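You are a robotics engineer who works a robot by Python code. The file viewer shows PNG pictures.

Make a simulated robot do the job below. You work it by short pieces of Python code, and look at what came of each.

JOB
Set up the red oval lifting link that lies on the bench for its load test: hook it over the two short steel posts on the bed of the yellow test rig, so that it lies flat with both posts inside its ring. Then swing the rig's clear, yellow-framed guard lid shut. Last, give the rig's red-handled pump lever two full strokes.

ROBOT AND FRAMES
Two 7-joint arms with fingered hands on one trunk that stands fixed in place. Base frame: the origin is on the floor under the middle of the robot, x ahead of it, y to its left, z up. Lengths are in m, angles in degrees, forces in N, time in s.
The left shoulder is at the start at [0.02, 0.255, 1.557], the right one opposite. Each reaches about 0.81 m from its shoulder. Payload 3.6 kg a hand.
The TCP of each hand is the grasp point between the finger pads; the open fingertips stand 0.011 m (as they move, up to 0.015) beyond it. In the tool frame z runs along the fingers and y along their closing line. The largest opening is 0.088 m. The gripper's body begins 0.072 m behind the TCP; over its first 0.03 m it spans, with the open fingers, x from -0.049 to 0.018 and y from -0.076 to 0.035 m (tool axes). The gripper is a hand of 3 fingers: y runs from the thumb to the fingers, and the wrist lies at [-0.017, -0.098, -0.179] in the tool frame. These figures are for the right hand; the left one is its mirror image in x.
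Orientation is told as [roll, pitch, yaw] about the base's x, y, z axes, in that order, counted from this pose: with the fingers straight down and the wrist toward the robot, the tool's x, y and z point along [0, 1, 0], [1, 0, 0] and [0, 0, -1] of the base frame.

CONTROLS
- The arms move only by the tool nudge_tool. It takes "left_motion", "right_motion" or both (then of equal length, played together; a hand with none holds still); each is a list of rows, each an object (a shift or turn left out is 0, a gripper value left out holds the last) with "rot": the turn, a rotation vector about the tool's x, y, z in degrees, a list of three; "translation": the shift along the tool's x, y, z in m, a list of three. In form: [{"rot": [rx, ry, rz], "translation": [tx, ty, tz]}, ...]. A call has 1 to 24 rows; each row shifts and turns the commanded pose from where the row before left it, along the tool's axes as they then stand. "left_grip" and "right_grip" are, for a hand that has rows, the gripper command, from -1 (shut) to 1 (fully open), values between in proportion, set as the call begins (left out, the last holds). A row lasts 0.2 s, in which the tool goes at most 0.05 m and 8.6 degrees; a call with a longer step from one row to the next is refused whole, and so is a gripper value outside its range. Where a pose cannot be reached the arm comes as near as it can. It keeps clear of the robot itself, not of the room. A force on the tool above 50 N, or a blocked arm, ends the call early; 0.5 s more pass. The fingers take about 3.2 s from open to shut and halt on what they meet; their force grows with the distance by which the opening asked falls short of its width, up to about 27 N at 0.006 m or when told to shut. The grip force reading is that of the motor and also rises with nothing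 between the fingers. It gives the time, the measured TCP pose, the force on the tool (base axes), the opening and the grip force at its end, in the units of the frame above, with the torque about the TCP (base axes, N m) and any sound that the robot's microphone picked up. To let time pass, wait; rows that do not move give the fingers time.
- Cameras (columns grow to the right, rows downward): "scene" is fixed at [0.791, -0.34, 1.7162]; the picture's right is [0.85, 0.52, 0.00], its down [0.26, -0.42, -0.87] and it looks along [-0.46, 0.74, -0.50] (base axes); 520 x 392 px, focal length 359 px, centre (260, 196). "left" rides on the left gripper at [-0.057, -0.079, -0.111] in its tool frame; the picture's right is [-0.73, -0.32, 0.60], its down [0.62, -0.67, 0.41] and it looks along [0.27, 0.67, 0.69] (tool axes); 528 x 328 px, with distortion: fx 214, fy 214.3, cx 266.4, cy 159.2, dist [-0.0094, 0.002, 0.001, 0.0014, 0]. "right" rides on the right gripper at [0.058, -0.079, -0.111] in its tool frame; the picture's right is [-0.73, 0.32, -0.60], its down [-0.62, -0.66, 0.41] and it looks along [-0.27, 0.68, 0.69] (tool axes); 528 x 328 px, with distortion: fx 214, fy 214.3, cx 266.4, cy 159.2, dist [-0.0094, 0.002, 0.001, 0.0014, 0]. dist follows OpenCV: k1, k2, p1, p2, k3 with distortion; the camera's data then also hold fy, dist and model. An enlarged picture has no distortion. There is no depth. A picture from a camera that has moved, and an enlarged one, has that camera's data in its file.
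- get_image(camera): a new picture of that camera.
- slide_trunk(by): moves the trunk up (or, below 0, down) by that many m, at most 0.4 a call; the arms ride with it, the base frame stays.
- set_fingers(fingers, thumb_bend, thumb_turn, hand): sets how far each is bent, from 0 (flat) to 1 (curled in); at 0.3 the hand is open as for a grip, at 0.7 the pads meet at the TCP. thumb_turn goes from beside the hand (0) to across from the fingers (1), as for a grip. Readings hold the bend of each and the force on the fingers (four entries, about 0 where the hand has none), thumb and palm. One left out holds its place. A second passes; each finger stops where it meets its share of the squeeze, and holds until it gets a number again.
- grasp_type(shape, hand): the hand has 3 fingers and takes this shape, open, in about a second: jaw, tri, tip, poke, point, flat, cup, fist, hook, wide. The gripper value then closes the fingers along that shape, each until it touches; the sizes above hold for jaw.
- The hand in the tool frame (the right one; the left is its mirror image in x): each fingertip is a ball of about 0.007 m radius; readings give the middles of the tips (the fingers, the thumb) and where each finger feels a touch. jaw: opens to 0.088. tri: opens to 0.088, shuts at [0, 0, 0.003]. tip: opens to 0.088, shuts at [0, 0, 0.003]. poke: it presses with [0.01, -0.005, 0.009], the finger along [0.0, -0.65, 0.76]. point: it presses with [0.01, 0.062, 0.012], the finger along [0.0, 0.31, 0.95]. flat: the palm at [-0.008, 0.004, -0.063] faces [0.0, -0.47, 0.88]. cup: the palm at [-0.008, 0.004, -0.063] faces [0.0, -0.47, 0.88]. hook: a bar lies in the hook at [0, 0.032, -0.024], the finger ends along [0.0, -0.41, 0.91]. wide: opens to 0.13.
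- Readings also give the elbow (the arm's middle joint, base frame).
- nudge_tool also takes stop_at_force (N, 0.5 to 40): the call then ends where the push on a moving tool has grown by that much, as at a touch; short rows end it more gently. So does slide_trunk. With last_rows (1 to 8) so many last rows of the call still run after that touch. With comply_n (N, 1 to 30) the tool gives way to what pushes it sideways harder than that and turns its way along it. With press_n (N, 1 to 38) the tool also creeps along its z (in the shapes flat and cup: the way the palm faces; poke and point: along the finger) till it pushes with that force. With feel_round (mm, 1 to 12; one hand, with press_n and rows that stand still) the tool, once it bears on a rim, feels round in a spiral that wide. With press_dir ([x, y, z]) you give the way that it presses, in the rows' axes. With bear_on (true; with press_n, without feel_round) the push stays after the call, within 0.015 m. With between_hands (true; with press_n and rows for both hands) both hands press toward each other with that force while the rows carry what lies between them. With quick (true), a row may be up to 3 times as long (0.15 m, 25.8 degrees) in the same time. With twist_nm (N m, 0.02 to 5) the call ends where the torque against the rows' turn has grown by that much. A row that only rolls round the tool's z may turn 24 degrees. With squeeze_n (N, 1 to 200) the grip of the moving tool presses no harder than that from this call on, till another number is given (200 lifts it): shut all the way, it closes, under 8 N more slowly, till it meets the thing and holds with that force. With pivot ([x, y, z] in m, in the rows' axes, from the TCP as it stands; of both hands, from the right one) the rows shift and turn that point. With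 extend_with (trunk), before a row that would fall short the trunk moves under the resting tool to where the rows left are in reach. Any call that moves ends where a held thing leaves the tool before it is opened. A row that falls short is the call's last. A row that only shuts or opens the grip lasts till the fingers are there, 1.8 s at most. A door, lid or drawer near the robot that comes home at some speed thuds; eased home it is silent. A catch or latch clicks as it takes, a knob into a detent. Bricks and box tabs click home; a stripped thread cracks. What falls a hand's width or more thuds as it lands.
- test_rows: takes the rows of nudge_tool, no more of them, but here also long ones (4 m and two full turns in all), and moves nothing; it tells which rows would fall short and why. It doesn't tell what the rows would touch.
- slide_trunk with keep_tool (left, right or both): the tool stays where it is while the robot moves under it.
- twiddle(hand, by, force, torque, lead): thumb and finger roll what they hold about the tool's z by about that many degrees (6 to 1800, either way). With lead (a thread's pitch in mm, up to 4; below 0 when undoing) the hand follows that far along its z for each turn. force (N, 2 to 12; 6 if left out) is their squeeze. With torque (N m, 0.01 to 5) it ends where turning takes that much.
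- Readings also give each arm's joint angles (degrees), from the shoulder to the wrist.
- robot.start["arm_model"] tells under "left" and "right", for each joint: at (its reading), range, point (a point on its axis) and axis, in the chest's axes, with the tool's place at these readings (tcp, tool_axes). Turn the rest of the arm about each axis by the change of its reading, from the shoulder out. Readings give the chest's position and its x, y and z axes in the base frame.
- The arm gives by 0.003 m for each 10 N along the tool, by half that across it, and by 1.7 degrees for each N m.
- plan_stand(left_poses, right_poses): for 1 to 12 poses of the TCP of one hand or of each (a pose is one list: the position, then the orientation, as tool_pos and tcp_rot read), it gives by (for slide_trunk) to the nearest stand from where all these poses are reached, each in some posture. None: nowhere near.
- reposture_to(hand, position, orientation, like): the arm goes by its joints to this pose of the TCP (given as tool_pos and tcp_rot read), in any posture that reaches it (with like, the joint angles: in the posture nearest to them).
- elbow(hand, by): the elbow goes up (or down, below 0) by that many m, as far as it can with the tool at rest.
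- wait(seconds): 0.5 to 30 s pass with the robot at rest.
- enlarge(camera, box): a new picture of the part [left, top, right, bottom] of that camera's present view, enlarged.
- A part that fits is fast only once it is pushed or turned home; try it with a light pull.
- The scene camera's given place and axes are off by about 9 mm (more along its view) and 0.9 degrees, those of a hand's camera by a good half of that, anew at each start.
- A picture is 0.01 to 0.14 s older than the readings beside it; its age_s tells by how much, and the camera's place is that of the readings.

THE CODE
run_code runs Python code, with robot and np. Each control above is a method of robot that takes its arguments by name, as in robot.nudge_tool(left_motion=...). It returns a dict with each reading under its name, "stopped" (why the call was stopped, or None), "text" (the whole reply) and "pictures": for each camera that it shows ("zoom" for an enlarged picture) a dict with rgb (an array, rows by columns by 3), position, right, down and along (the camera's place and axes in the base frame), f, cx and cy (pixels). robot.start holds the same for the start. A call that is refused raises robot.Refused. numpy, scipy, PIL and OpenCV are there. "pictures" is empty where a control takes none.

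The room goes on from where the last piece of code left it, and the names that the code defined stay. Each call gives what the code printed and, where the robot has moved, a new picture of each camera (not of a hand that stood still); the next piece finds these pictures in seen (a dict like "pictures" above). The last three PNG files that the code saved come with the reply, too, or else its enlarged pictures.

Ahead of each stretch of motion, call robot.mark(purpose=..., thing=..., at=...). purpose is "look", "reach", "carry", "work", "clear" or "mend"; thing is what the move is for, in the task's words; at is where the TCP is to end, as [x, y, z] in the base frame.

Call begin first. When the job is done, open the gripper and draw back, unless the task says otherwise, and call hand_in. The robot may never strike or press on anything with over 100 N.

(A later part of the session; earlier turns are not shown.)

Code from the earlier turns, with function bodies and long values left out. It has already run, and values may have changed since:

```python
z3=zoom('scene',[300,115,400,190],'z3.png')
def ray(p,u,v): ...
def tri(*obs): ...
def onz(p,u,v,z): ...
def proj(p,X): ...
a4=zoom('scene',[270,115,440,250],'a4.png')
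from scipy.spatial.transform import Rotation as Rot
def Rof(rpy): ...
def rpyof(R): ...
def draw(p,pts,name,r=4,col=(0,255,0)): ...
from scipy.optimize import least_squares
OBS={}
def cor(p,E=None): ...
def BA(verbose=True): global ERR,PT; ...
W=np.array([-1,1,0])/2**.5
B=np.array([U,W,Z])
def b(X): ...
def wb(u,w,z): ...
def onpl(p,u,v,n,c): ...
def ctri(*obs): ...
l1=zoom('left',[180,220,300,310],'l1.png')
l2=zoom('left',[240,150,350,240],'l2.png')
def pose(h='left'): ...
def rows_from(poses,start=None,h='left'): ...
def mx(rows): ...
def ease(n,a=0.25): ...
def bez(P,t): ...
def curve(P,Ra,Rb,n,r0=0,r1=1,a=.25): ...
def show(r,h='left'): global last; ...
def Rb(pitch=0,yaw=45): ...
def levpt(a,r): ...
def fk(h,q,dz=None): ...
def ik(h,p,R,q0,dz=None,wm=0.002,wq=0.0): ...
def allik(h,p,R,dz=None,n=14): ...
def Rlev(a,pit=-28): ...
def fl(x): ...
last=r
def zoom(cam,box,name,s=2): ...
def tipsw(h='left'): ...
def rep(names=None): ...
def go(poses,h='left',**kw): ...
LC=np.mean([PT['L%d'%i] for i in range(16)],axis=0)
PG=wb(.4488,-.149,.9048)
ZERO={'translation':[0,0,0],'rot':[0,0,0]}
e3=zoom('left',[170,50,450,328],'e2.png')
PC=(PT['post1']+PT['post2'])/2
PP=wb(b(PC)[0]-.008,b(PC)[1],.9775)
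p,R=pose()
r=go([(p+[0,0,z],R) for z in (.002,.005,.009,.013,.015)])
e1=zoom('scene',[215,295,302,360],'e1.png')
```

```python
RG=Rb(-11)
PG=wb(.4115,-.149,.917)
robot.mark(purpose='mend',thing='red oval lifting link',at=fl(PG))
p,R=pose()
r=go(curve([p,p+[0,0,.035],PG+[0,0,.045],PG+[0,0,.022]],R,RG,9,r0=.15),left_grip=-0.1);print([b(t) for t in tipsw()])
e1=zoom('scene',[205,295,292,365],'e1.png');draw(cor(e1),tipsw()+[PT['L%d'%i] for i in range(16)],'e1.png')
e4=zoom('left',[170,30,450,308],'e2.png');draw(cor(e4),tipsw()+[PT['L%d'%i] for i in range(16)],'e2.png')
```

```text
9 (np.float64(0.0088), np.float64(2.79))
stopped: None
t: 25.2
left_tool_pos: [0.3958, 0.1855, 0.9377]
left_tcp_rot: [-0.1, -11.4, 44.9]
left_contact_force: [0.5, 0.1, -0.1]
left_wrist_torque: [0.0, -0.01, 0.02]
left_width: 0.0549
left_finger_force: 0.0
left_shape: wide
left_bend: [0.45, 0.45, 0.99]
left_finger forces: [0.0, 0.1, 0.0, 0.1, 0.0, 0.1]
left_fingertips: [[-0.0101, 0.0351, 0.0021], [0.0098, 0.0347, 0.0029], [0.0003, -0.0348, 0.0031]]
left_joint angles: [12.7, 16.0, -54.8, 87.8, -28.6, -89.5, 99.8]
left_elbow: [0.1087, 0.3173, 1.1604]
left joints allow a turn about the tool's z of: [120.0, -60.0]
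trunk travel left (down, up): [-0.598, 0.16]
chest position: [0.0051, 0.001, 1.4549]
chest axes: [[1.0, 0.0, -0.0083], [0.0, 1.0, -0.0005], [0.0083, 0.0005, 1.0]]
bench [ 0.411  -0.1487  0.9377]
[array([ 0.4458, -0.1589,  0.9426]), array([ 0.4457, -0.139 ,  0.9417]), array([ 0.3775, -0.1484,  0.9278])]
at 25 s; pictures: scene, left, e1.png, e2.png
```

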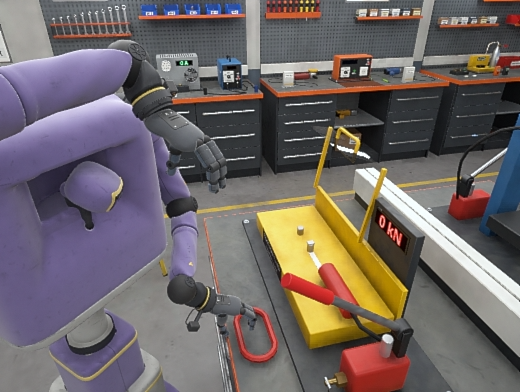

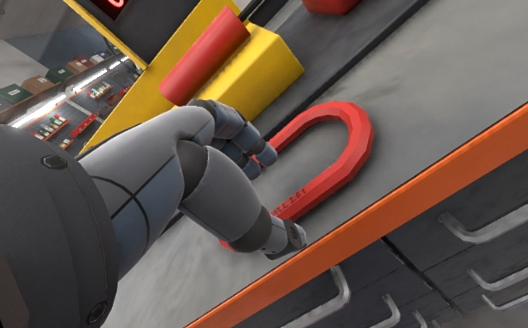

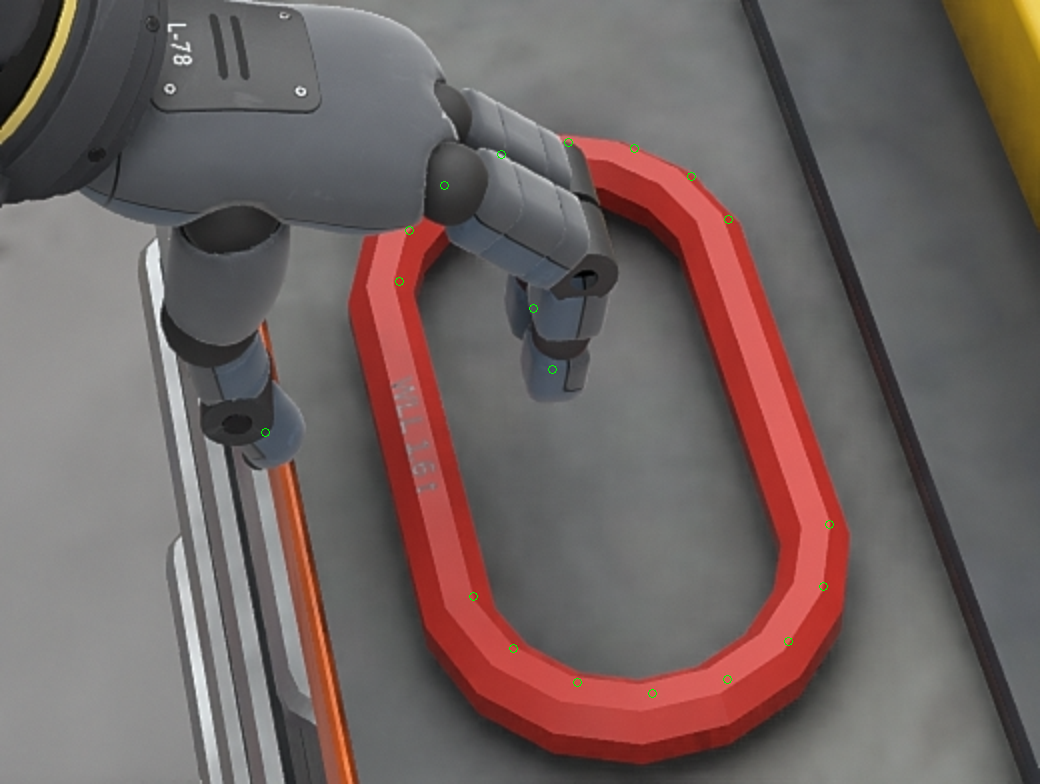

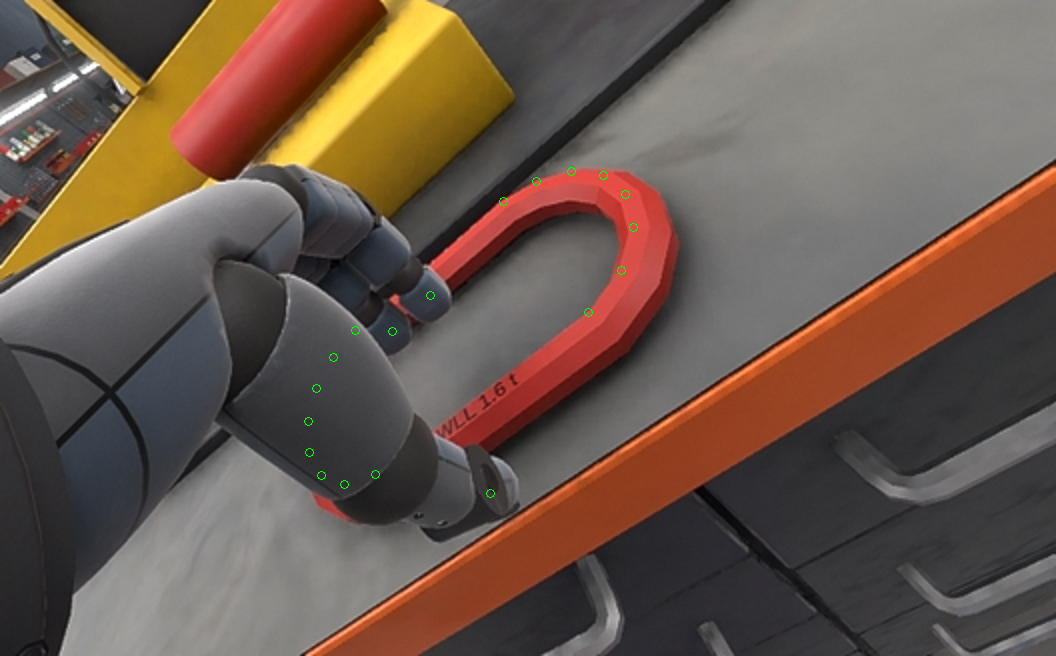

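```python
RG=Rb(-7)
PG=wb(.414,-.1485,.913)
robot.mark(purpose='reach',thing='red oval lifting link',at=fl(PG))
p,R=pose()
r=go(curve([p,PG+[0,0,.012],PG],R,RG,7,r1=.6),left_grip=-0.5,stop_at_force=2.5);print([b(t) for t in tipsw()])
e1=zoom('scene',[205,295,292,365],'e1.png');draw(cor(e1),tipsw(),'e1.png')
e4=zoom('left',[200,120,380,260],'e2.png');draw(cor(e4),tipsw(),'e2.png')
```

```text
7 (np.float64(0.0043), np.float64(1.26))
stopped: stopped in row 7 (left hand): the force on the tool changed by as much as was asked; the commanded pose now lies on the row's line, as far along as the tool got
t: 27.3
left_tool_pos: [0.3977, 0.1865, 0.9147]
left_tcp_rot: [0.1, -6.8, 45.0]
left_contact_force: [0.0, -0.1, 0.4]
left_wrist_torque: [-0.02, 0.03, 0.0]
left_width: 0.0318
left_finger_force: 0.0
left_shape: wide
left_bend: [0.55, 0.56, 1.0]
left_finger forces: [0.0, 0.0, 0.1, 0.0, 1.0, 0.1]
left_fingertips: [[-0.0105, 0.024, 0.003], [0.0095, 0.0239, 0.0044], [-0.0005, -0.0244, 0.003]]
left_touch: [-, -, [-0.0039, -0.0278, 0.012]]
left_joint angles: [13.7, 16.0, -53.9, 83.7, -23.4, -85.1, 100.1]
left_elbow: [0.11, 0.3184, 1.1603]
left joints allow a turn about the tool's z of: [120.0, -70.0]
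trunk travel left (down, up): [-0.598, 0.159]
chest position: [0.005, 0.001, 1.4552]
chest axes: [[1.0, 0.0, -0.0082], [0.0, 1.0, -0.0005], [0.0082, 0.0005, 1.0]]
stopped in row 7 (left hand): the force on the tool changed by as much as was asked; the commanded pose now lies on the row's line, as far along as the tool got
bench [ 0.4131 -0.1493  0.9147]
[array([ 0.4373, -0.1598,  0.9145]), array([ 0.4373, -0.1398,  0.9132]), array([ 0.3892, -0.1498,  0.9088])]
at 27 s; pictures: scene, left, e1.png, e2.png
```

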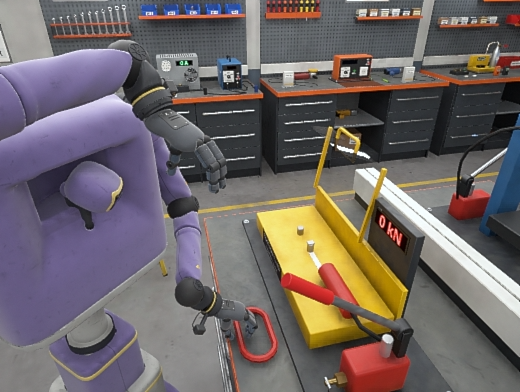

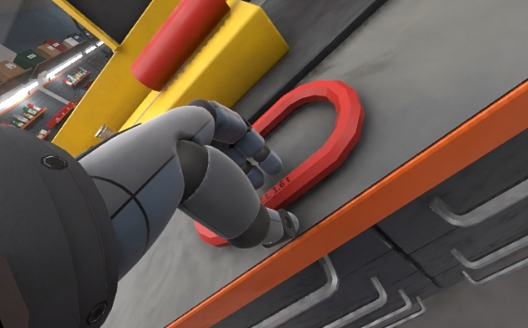

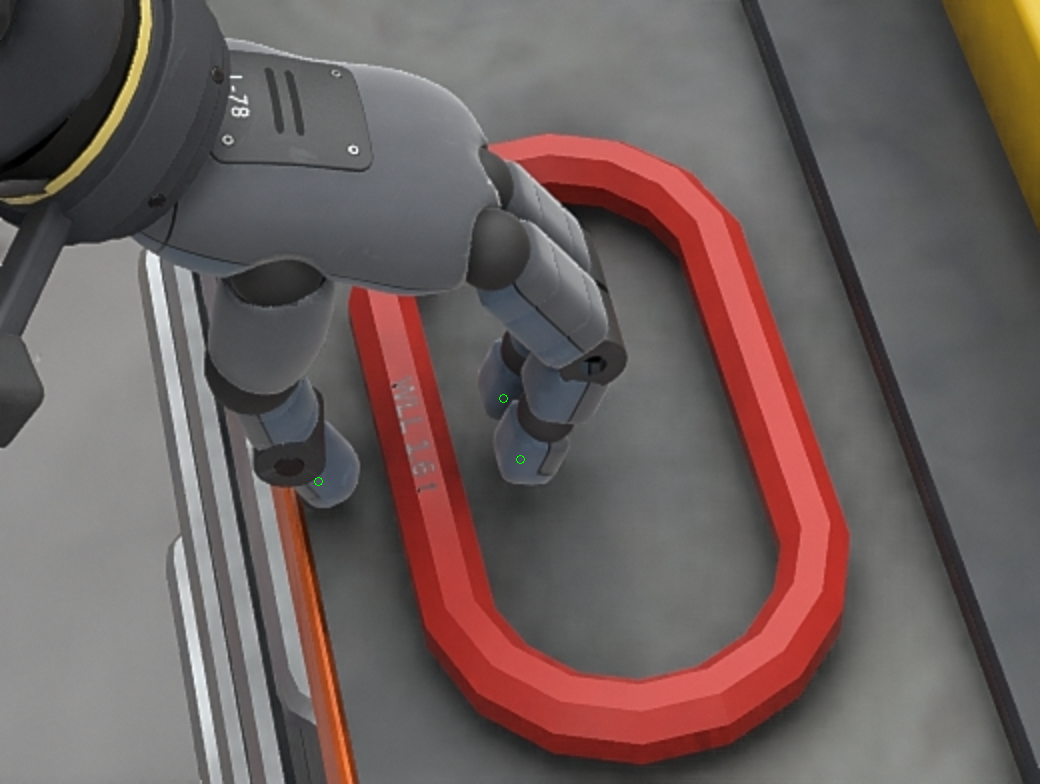

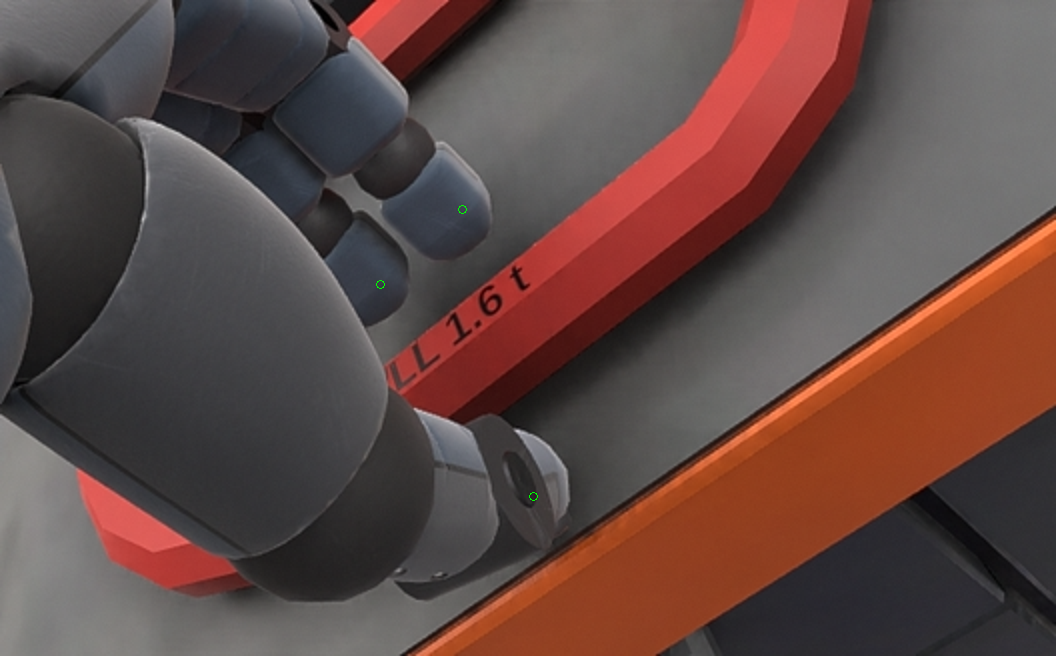

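```python
RG=Rb(-4.5);PG=wb(.4138,-.1488,.9137)
p,R=pose()
r=go(curve([p,PG],R,RG,2)+[(PG,RG)]*4,left_grip=-1);print([b(t) for t in tipsw()])
def touchw(h='left'):
    p,R=pose(h);return [b(p+R@np.array(t)) if isinstance(t,(list,tuple,np.ndarray)) else None for t in last.get(h+'_touch',[])]
try: print(touchw())
except Exception as e: print(e)
e1=zoom('scene',[205,295,292,365],'e1.png');draw(cor(e1),tipsw(),'e1.png')
e4=zoom('left',[170,30,450,308],'e2.png')
```

```text
6 (np.float64(0.0007), np.float64(1.15))
stopped: None
t: 29.0
left_tool_pos: [0.3967, 0.1882, 0.9142]
left_tcp_rot: [0.0, -4.7, 44.8]
left_contact_force: [-1.7, 0.4, -0.2]
left_mean force: [-0.21, -0.55, -0.14]
left_wrist_torque: [-0.04, 0.04, 0.03]
left_width: 0.0111
left_finger_force: 27.2
left_shape: wide
left_bend: [0.66, 0.62, 1.0]
left_finger forces: [14.0, 9.9, 0.0, 0.0, 25.5, 0.0]
left_fingertips: [[-0.0105, 0.0113, 0.0029], [0.0101, 0.0115, 0.0031], [0.0002, -0.0163, 0.0019]]
left_touch: [[-0.0108, 0.0069, 0.003], [0.0096, 0.0075, 0.0029], [-0.0006, -0.0111, 0.0029]]
left_joint angles: [13.6, 16.5, -52.9, 84.3, -21.2, -84.5, 99.0]
left_elbow: [0.1069, 0.3199, 1.1603]
left joints allow a turn about the tool's z of: [110.0, -110.0]
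trunk travel left (down, up): [-0.598, 0.159]
chest position: [0.0061, 0.0005, 1.4569]
chest axes: [[1.0, 0.0, -0.0082], [0.0, 1.0, -0.0004], [0.0082, 0.0004, 1.0]]
bench [ 0.4136 -0.1474  0.9142]
[array([ 0.425 , -0.158 ,  0.9122]), array([ 0.4253, -0.1374,  0.9121]), array([ 0.3975, -0.1472,  0.911 ])]
[array([ 0.4207, -0.1583,  0.9118]), array([ 0.4213, -0.1379,  0.9119]), array([ 0.4028, -0.148 ,  0.9104])]
at 29 s; pictures: scene, left, e1.png, e2.png
```

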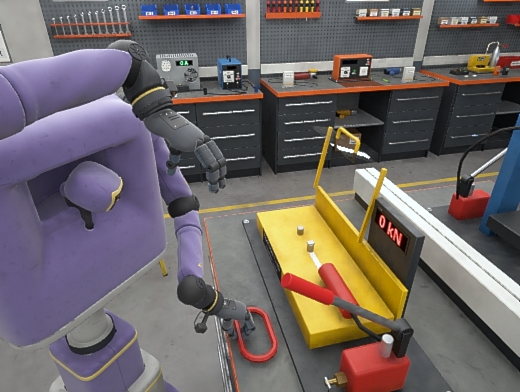

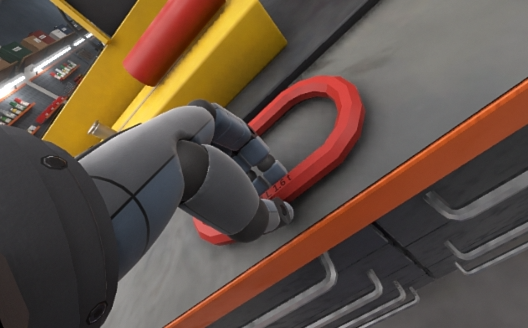

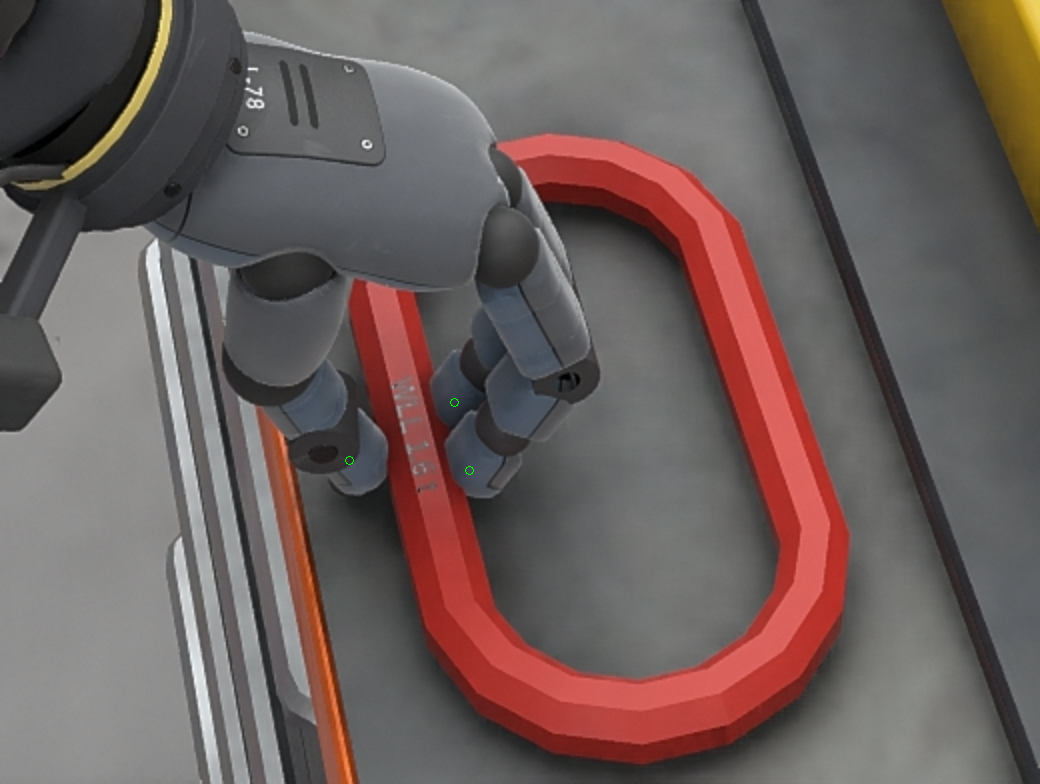

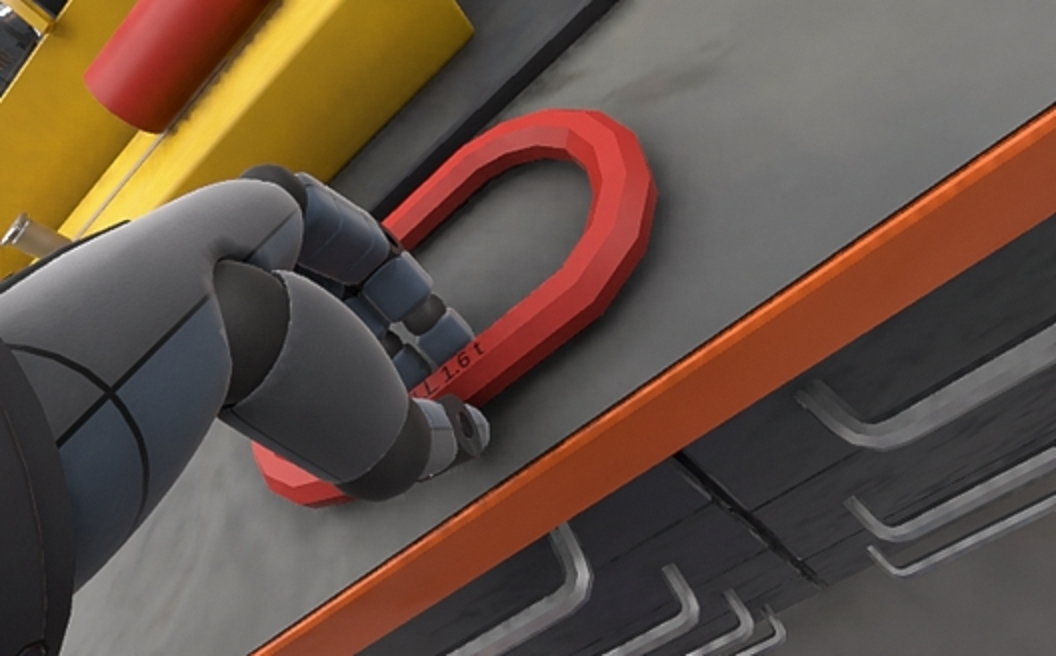

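```python
PGR,RGR=pose()
PP=wb(b(PC)[0]-.044,b(PC)[1],.985)
robot.mark(purpose='carry',thing='red oval lifting link',at=fl(PP))
p,R=pose()
r=go(curve([p,p+[0,0,.03]],R,R,6,a=.4));print([b(t) for t in tipsw()]);print(touchw())
f1=zoom('scene',[205,285,292,365],'e1.png');draw(cor(f1),tipsw(),'e1.png')
f2=zoom('left',[170,30,450,308],'e2.png')
```

```text
6 (np.float64(0.007), np.float64(0.0))
stopped: None
t: 30.9
left_tool_pos: [0.3978, 0.1902, 0.9444]
left_tcp_rot: [0.0, -4.5, 45.0]
left_contact_force: [-0.7, 0.6, -7.8]
left_wrist_torque: [-0.17, 0.22, 0.02]
left_width: 0.0094
left_finger_force: 27.6
left_shape: wide
left_bend: [0.63, 0.62, 1.0]
left_finger forces: [15.7, 15.2, 0.0, 0.0, 28.9, 0.0]
left_fingertips: [[-0.0095, 0.0144, 0.0047], [0.0097, 0.0146, 0.0048], [0.0, -0.0131, 0.0013]]
left_touch: [[-0.0098, 0.0096, 0.0038], [0.0101, 0.0104, 0.0032], [0.0004, -0.0096, 0.0029]]
left_joint angles: [13.3, 18.1, -51.5, 91.4, -20.1, -89.2, 95.7]
left_elbow: [0.1082, 0.3325, 1.1667]
left joints allow a turn about the tool's z of: [110.0, -80.0]
trunk travel left (down, up): [-0.598, 0.159]
chest position: [0.0067, -0.0001, 1.4565]
chest axes: [[1.0, 0.0, -0.0088], [0.0, 1.0, -0.0008], [0.0088, 0.0008, 1.0]]
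bench [ 0.4158 -0.1468  0.9444]
[array([ 0.4305, -0.1563,  0.9408]), array([ 0.4307, -0.1371,  0.9408]), array([ 0.4028, -0.1468,  0.9421])]
[array([ 0.4256, -0.1566,  0.9414]), array([ 0.4264, -0.1367,  0.942 ]), array([ 0.4064, -0.1464,  0.9408])]
at 31 s; pictures: scene, left, e1.png, e2.png
```

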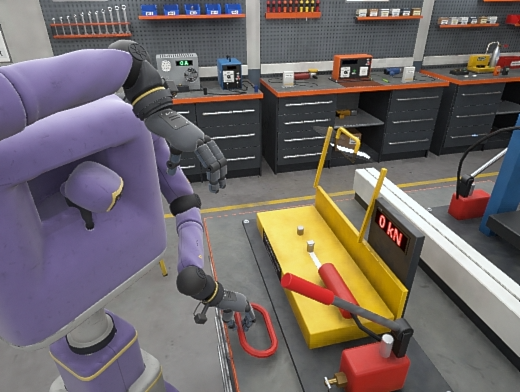

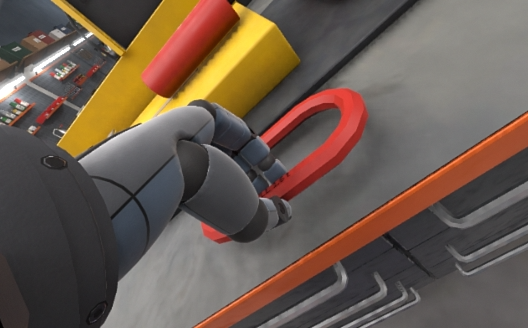

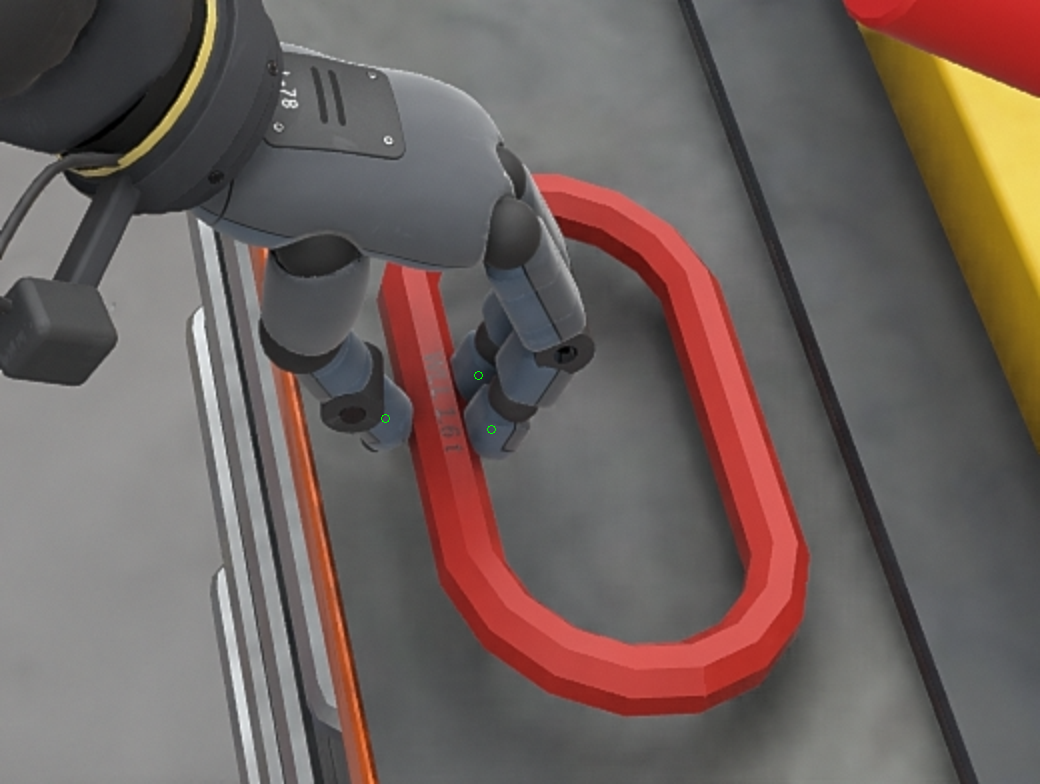

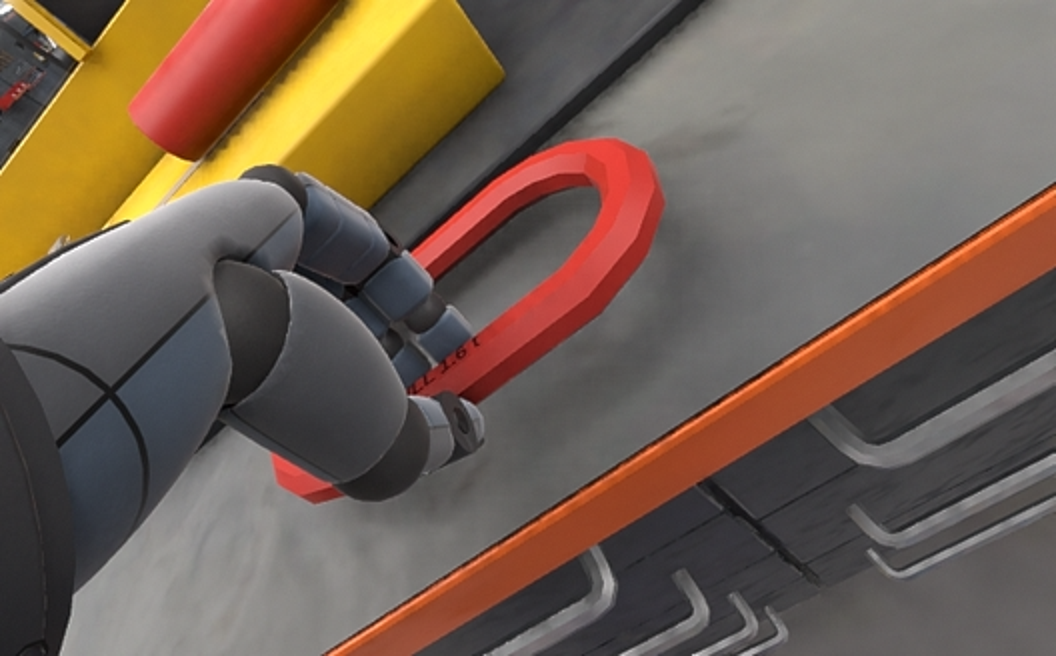

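```python
LM=np.array([B@(PT['L%d'%i]-LC) for i in range(16)]);LM[:,2]=.0083
def linkpts(x): return (Rot.from_rotvec(x[3:]).apply(LM)+x[:3])@B
def fitlink(obs,x0):
    so=least_squares(lambda x:np.concatenate([proj(cor(p),linkpts(x)[i])-uv for p,i,uv in obs]),x0,loss='soft_l1',f_scale=4)
    print(so.x[:3].round(4),np.degrees(so.x[3:]).round(1),np.abs(so.fun).max().round(1));return so.x
x=fitlink([(f1,15,(787,555)),(f1,14,(780,603)),(f1,13,(746,642)),(f1,12,(695,660)),(f1,11,(628,658)),(f1,10,(562,643)),(f1,9,(510,608)),(f1,8,(478,558)),(f1,0,(697,280)),
  (f2,8,(578,283)),(f2,9,(612,238)),(f2,15,(503,183))],[.458,-.147,.93,0,.2,0])
draw(cor(f1),linkpts(x),'e1.png');draw(cor(f2),linkpts(x),'e2.png')
print([b(linkpts(x)[i]) for i in (0,7,8,15)])
p,R=pose()
PH=wb(b(PC)[0]-.044,b(PC)[1],1.055)
path=curve([p,p+[0,0,.15],wb(.47,-.02,1.10),PH+[0,0,.04],PH],R,Rb(-15),22,r0=.05,r1=.8,a=.3)
rows=rows_from(path);print(mx(rows));print([b(q) for q,_ in path])
print(robot.test_rows(left_motion=rows)['text'])
```

```text
[ 0.4589 -0.1493  0.9228] [-0.3 12.9 -1. ] 7.1
[array([ 0.5035, -0.1022,  0.9209]), array([ 0.4196, -0.1006,  0.9401]), array([ 0.4181, -0.1963,  0.9409]), array([ 0.5019, -0.1983,  0.9217])]
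(np.float64(0.0265), np.float64(0.81))
[array([ 0.4158, -0.1468,  0.9476]), array([ 0.4159, -0.1465,  0.9568]), array([ 0.4166, -0.145 ,  0.9716]), array([ 0.4185, -0.1412,  0.9908]), array([ 0.4227, -0.1333,  1.0122]), array([ 0.4303, -0.1204,  1.033 ]), array([ 0.4411, -0.1034,  1.0501]), array([ 0.4543, -0.0843,  1.0629]), array([ 0.4691, -0.0643,  1.0721]), array([ 0.4849, -0.0441,  1.0786]), array([ 0.5015, -0.0239,  1.083 ]), array([ 0.5188, -0.0039,  1.0858]), array([0.5365, 0.0158, 1.0873]), array([0.5547, 0.0351, 1.0876]), array([0.5732, 0.0541, 1.0868]), array([0.592 , 0.0727, 1.0848]), array([0.6105, 0.0902, 1.0817]), array([0.6273, 0.1057, 1.0774]), array([0.6414, 0.1182, 1.0718]), array([0.6515, 0.1268, 1.0651]), array([0.656 , 0.1306, 1.0581]), array([0.6564, 0.1309, 1.055 ])]
every row is in reach
left fingertips at the last pose, as now bent (base frame): [[0.388, 0.559, 1.054], [0.374, 0.573, 1.054], [0.362, 0.546, 1.051]]
at 31 s; pictures: scene, e1.png, e2.png
```

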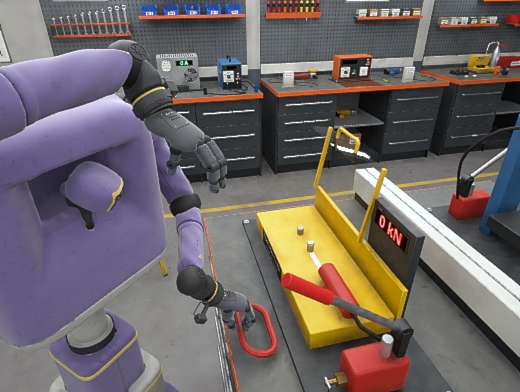

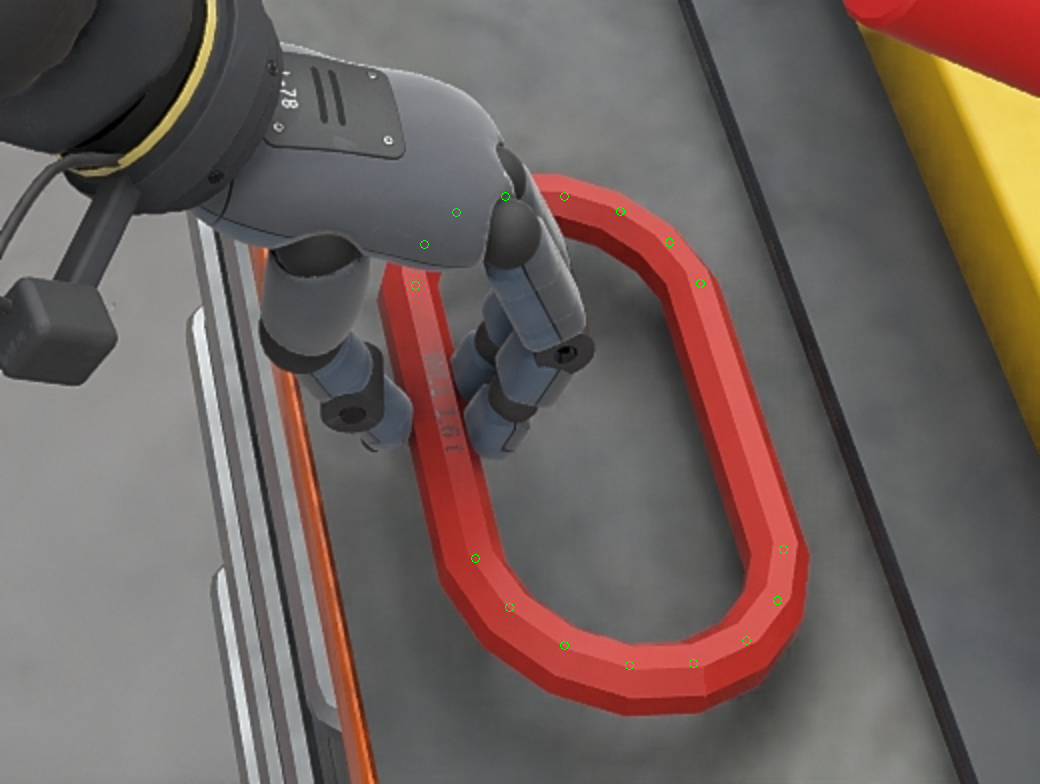

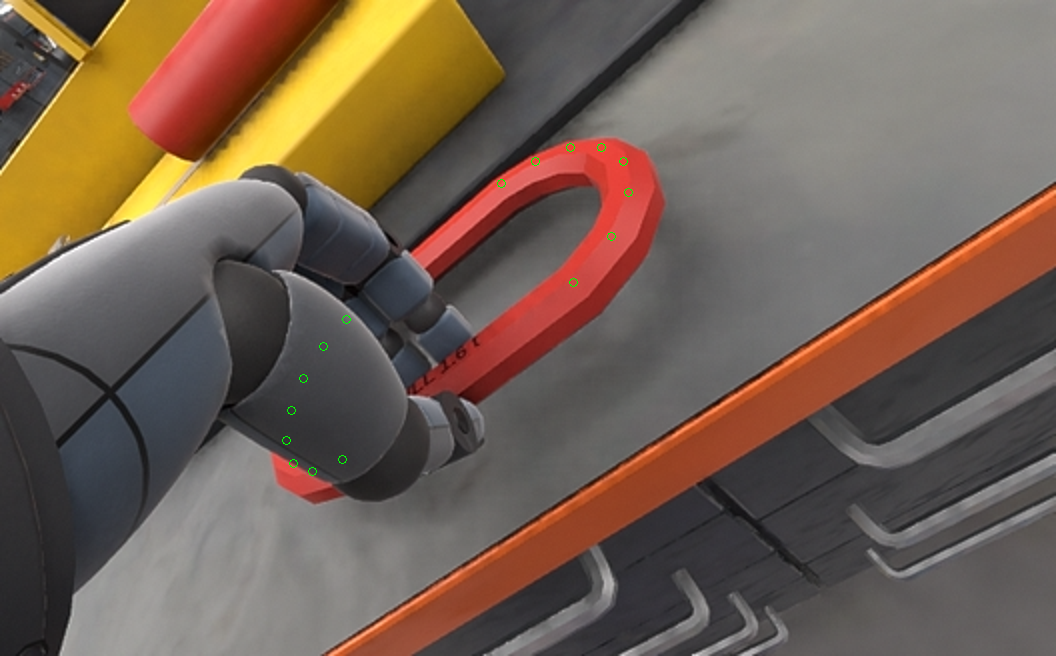

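```python
f3=zoom('left',[170,30,450,308],'e2.png')
dd=np.abs(f3['rgb'].astype(int)-f2['rgb']).max(2);print('changed px',(dd>50).sum())
p,R=pose()
PH=wb(b(PC)[0]-.044,b(PC)[1],1.05)
if (dd>50).sum()<1500:
    r=go(curve([p,p+[0,0,.12],wb(.48,-.02,1.08),PH+[0,0,.025],PH],R,Rb(-15),22,r0=.0,r1=.7,a=.3));print([b(t) for t in tipsw()]);print(touchw())
    g1=zoom('scene',[250,185,345,265],'e1.png');draw(cor(g1),tipsw()+[PT['post1'],PT['post2']],'e1.png')
    g2=zoom('left',[170,30,450,308],'e2.png');draw(cor(g2),[PT['post1'],PT['post2']],'e2.png')
```

```text
changed px 0
22 (np.float64(0.0252), np.float64(0.87))
stopped: None
t: 36.2
left_tool_pos: [0.3702, 0.5544, 1.0502]
left_tcp_rot: [0.4, -14.9, 45.3]
left_contact_force: [-0.5, -0.1, -9.0]
left_wrist_torque: [-0.2, 0.26, -0.02]
left_width: 0.0096
left_finger_force: 27.0
left_shape: wide
left_bend: [0.64, 0.63, 1.0]
left_finger forces: [15.5, 13.4, 0.0, 0.0, 28.4, 0.0]
left_fingertips: [[-0.01, 0.0129, 0.0041], [0.0103, 0.012, 0.0042], [0.0004, -0.0149, 0.0025]]
left_touch: [[-0.01, 0.009, 0.0032], [0.0096, 0.0092, 0.0034], [0.0001, -0.0099, 0.0034]]
left_joint angles: [-11.7, 73.7, -25.5, 106.7, -0.8, -59.3, 104.7]
left_elbow: [0.0285, 0.5503, 1.3546]
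left joints allow a turn about the tool's z of: [60.0, -120.0]
trunk travel left (down, up): [-0.598, 0.159]
chest position: [0.0066, 0.0037, 1.4561]
chest axes: [[1.0, 0.0, -0.0084], [0.0, 1.0, -0.0022], [0.0084, 0.0022, 1.0]]
bench [0.6538 0.1302 1.0502]
[array([0.6674, 0.1203, 1.0495]), array([0.6664, 0.1406, 1.0493]), array([0.64  , 0.1306, 1.044 ])]
[array([0.6634, 0.1203, 1.0494]), array([0.6635, 0.1399, 1.0493]), array([0.6451, 0.1303, 1.0444])]
at 36 s; pictures: scene, left, e1.png, e2.png
```

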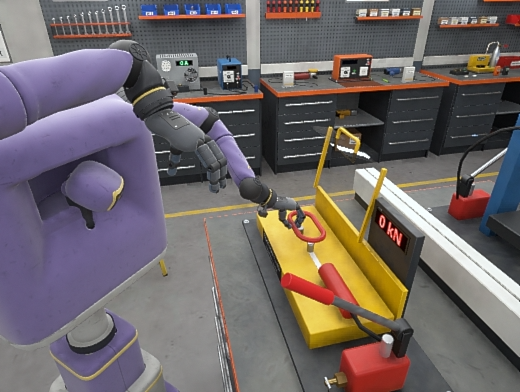

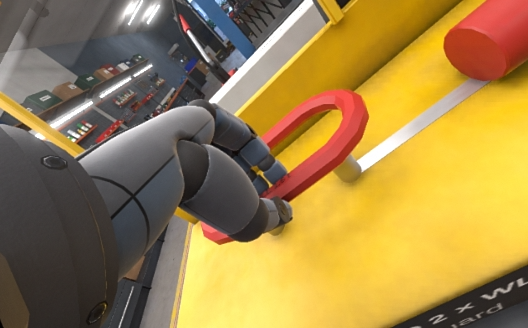

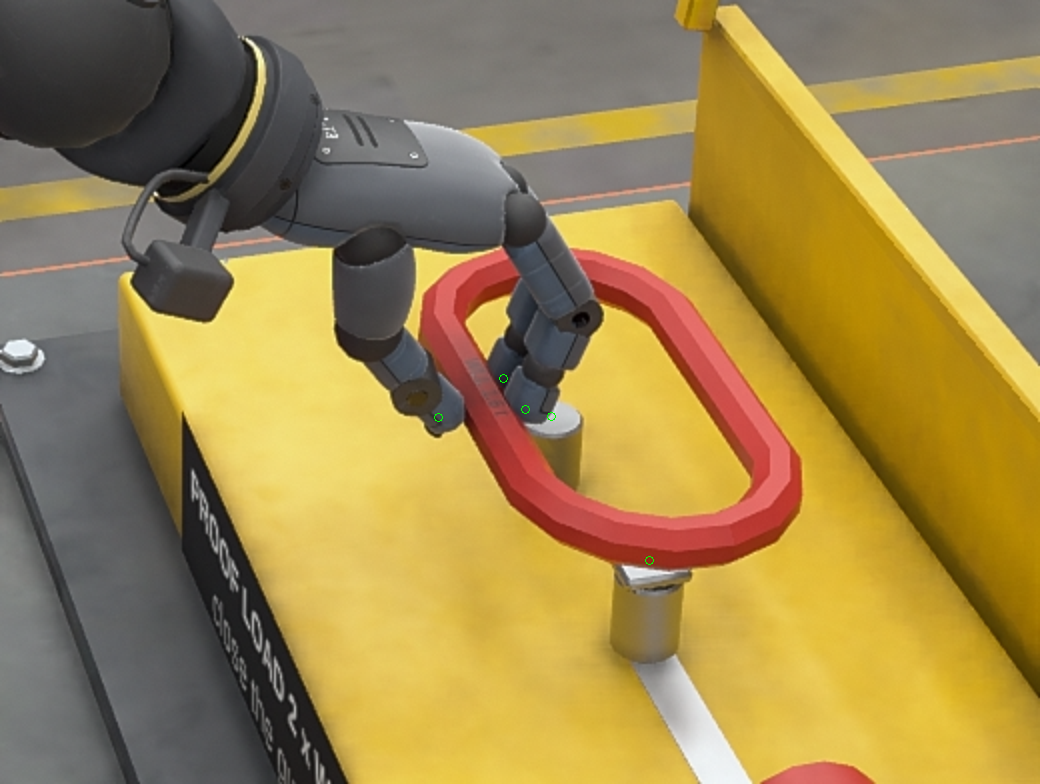

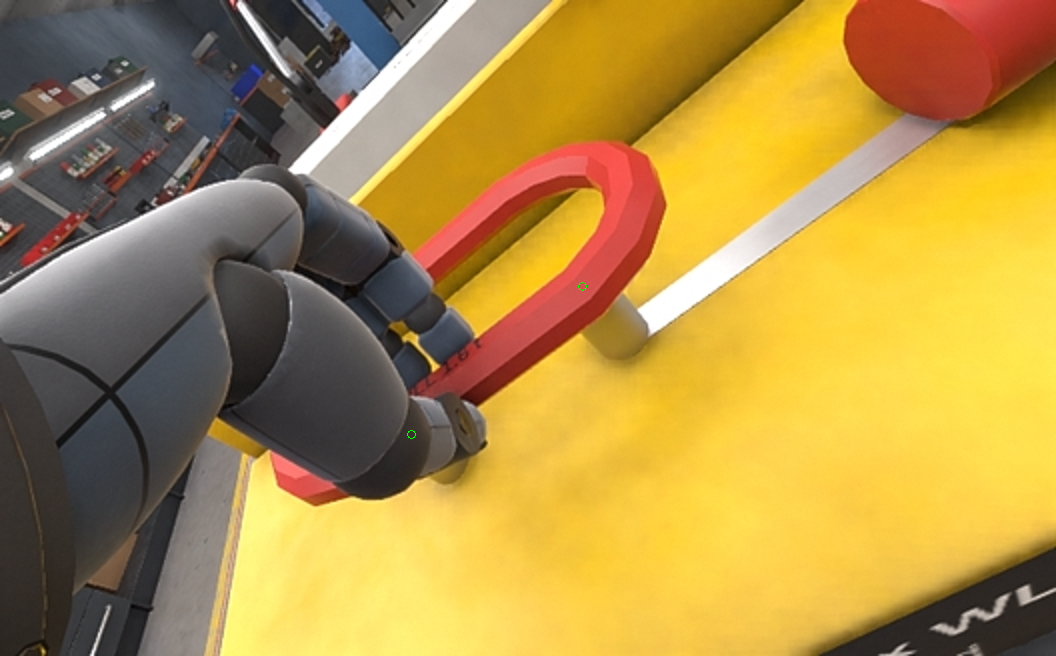

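```python
pb,e=ctri((g1,646,643),(g2,621,334));print('post2 base',pb,e)
assert abs(pb[0]-.700)<.008 and abs(pb[1]-.081)<.008
PP=wb(.6555,.1305,.983)
robot.mark(purpose='carry',thing='red oval lifting link',at=fl(PP))
p,R=pose()
r=go(curve([p,PP],R,Rb(-7),14,r0=.5,r1=.95,a=.15),stop_at_force=8);print([b(t) for t in tipsw()]);print(touchw())
g3=zoom('scene',[250,195,345,275],'e1.png');draw(cor(g3),tipsw()+[PT['post1'],PT['post2']],'e1.png')
g4=zoom('left',[170,30,450,308],'e2.png');draw(cor(g4),[PT['post1'],PT['post2']],'e2.png')
```

```text
post2 base [0.7016 0.0819 0.9731] [0.0, 0.0]
14 (np.float64(0.0054), np.float64(1.4))
stopped: stopped in row 14 (left hand): the force on the tool changed by as much as was asked; the commanded pose now lies on the row's line, as far along as the tool got
t: 40.0
left_tool_pos: [0.3733, 0.5568, 0.9882]
left_tcp_rot: [-0.3, -8.0, 45.0]
left_contact_force: [-0.2, 1.8, -4.9]
left_wrist_torque: [-0.12, 0.12, 0.01]
left_width: 0.0099
left_finger_force: 27.0
left_shape: wide
left_bend: [0.68, 0.63, 1.0]
left_finger forces: [15.0, 12.0, 0.1, 0.1, 25.8, 0.0]
left_fingertips: [[-0.0096, 0.0101, 0.0029], [0.0095, 0.0108, 0.0028], [0.0005, -0.0174, 0.0026]]
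left_touch: [[-0.0099, 0.0063, 0.0024], [0.0094, 0.0061, 0.0021], [-0.0004, -0.0121, 0.0045]]
left_joint angles: [-5.2, 65.1, -29.4, 93.7, 4.1, -50.3, 95.7]
left_elbow: [0.0343, 0.531, 1.3122]
left joints allow a turn about the tool's z of: [50.0, -160.0]
trunk travel left (down, up): [-0.599, 0.159]
chest position: [0.0063, 0.0035, 1.4561]
chest axes: [[1.0, 0.0, -0.0082], [0.0, 1.0, -0.002], [0.0082, 0.002, 1.0]]
stopped in row 14 (left hand): the force on the tool changed by as much as was asked; the commanded pose now lies on the row's line, as far along as the tool got
bench [0.6577 0.1298 0.9882]
[array([0.6681, 0.1201, 0.9868]), array([0.6688, 0.1392, 0.9869]), array([0.6408, 0.1302, 0.9832])]
[array([0.6642, 0.1198, 0.9868]), array([0.664 , 0.1391, 0.9869]), array([0.6463, 0.1293, 0.9821])]
at 40 s; pictures: scene, left, e1.png, e2.png
```

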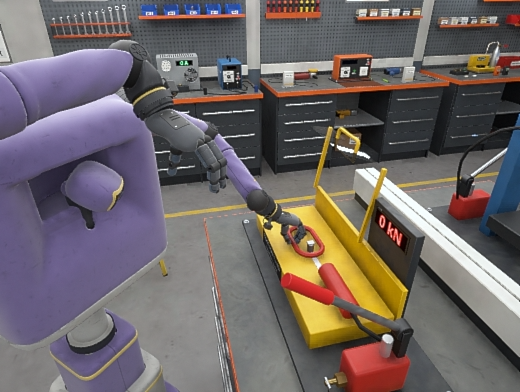

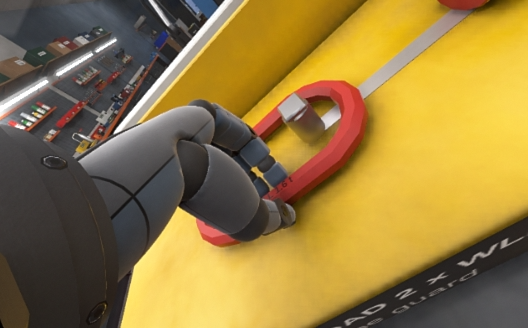

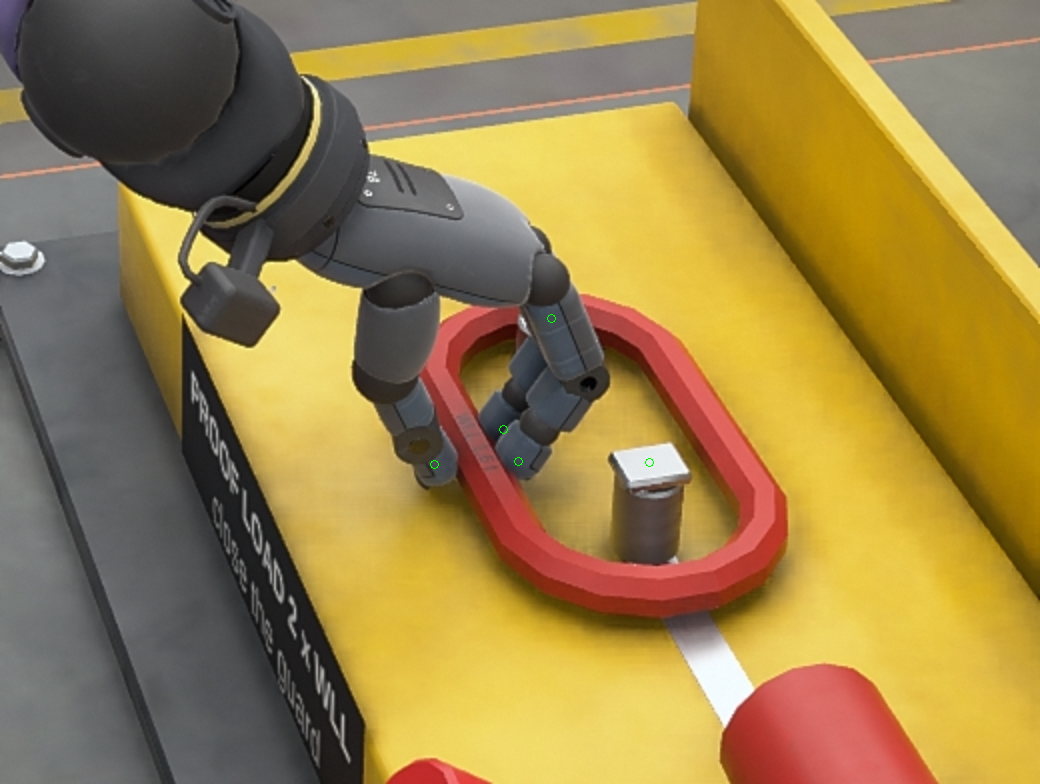

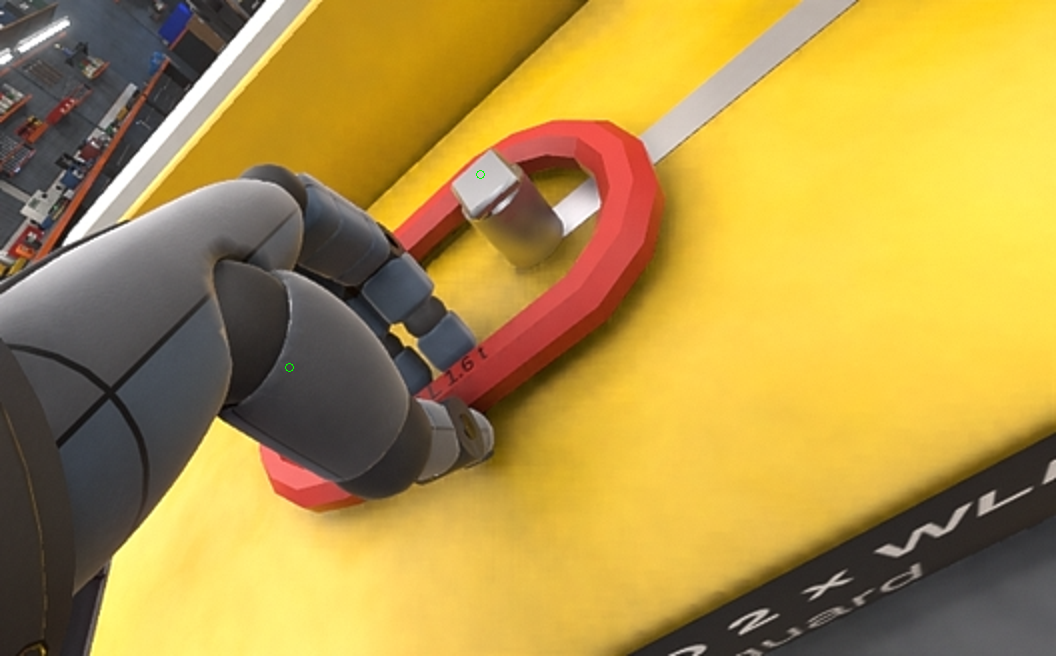

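```python
p,R=pose()
robot.mark(purpose='clear',thing='red oval lifting link',at=fl(p))
r=robot.nudge_tool(left_motion=[ZERO],left_grip=-0.4);show(r)
OBS['post2'].append((g4,486,181,3))
BA(False);rep(['post1','post2','hL','hR','levend','piston','bedFR','bedBR'])
rb=ctri((a4,546,737),(l2,494,501));print('rbar bottom',rb)
wc=(b(PT['hL'])[1]+b(PT['hR'])[1])/2;wr=rb[0][1];wl=2*wc-wr
for nm,uv,w in [('rb',(546,737),wr),('rt',(689,316),wr),('lb',(290,419),wl),('lt',(377,73),wl),('skirtL',(259,64),wl),('wallL',(310,412),wl+.005)]:
    print(nm,b(onpl(a4,*uv,W,w)))
print('hfootL',ctri((z3,195,120),(l1,316,531)),'hfootR',ctri((z3,290,196),(l1,441,158)))
h1=zoom('scene',[300,115,387,180],'h1.png')
h2=zoom('scene',[295,175,382,250],'h2.png')
```

```text
stopped: None
t: 42.2
left_tool_pos: [0.3721, 0.5555, 0.9882]
left_tcp_rot: [-0.4, -7.7, 44.9]
left_contact_force: [-0.4, 0.3, 0.1]
left_mean force: [-0.2, -0.38, -1.34]
left_wrist_torque: [0.01, 0.01, 0.0]
left_width: 0.04
left_finger_force: 0.0
left_shape: wide
left_bend: [0.52, 0.51, 1.0]
left_finger forces: [0.0, 0.1, 0.0, 0.1, 0.0, 0.1]
left_fingertips: [[-0.01, 0.0267, 0.0033], [0.0099, 0.0263, 0.0029], [-0.0002, -0.0281, 0.0023]]
left_joint angles: [-5.4, 65.3, -29.3, 93.7, 4.4, -50.2, 95.7]
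left_elbow: [0.0328, 0.5357, 1.3104]
left joints allow a turn about the tool's z of: [50.0, -160.0]
trunk travel left (down, up): [-0.599, 0.159]
chest position: [0.0055, 0.0021, 1.4562]
chest axes: [[1.0, 0.0, -0.008], [0.0, 1.0, -0.0015], [0.008, 0.0015, 1.0]]
scene [ -0.2   0.8 -14.9] [0.38 0.01 0.26]
left [-5.9  2.7 -8.8] [-0.42  0.28 -0.03]
right [-3.7 -4.2 -1.7] [ 0.28 -0.29  0.16]
post1 [0.7006 0.1815 1.    ] [1.8, 1.5]
post2 [0.7002 0.0815 1.0074] [1.2, 1.1, 5.4]
hL [0.8337 0.2291 1.3389] [4.3, 2.8]
hR [0.8346 0.1028 1.3392] [8.0, 1.6]
levend [ 0.4702 -0.3584  1.2853] [2.2, 2.3, 0.7]
piston [ 0.7119 -0.3578  1.0612] [0.4, 0.3, 0.5]
bedFR [ 0.582  -0.2374  0.9715] [5.1, 2.7, 0.8, 2.7]
bedBR [ 0.8192 -0.2368  0.9715] [1.4, 2.5, 1.9]
rbar bottom (array([ 0.8164, -0.0182,  1.0599]), [0.0011, 0.0011])
rb [ 0.8173 -0.0182  1.0605]
rt [ 0.8569 -0.0182  1.3005]
lb [0.8165 0.3501 1.061 ]
lt [0.856  0.3501 1.3004]
skirtL [0.7771 0.3501 1.3126]
wallL [0.8329 0.3551 1.0617]
hfootL (array([0.8292, 0.2296, 1.3058]), [0.0003, 0.0003]) hfootR (array([0.8312, 0.1018, 1.3046]), [0.0004, 0.0004])
at 42 s; pictures: scene, left, h1.png, h2.png
```

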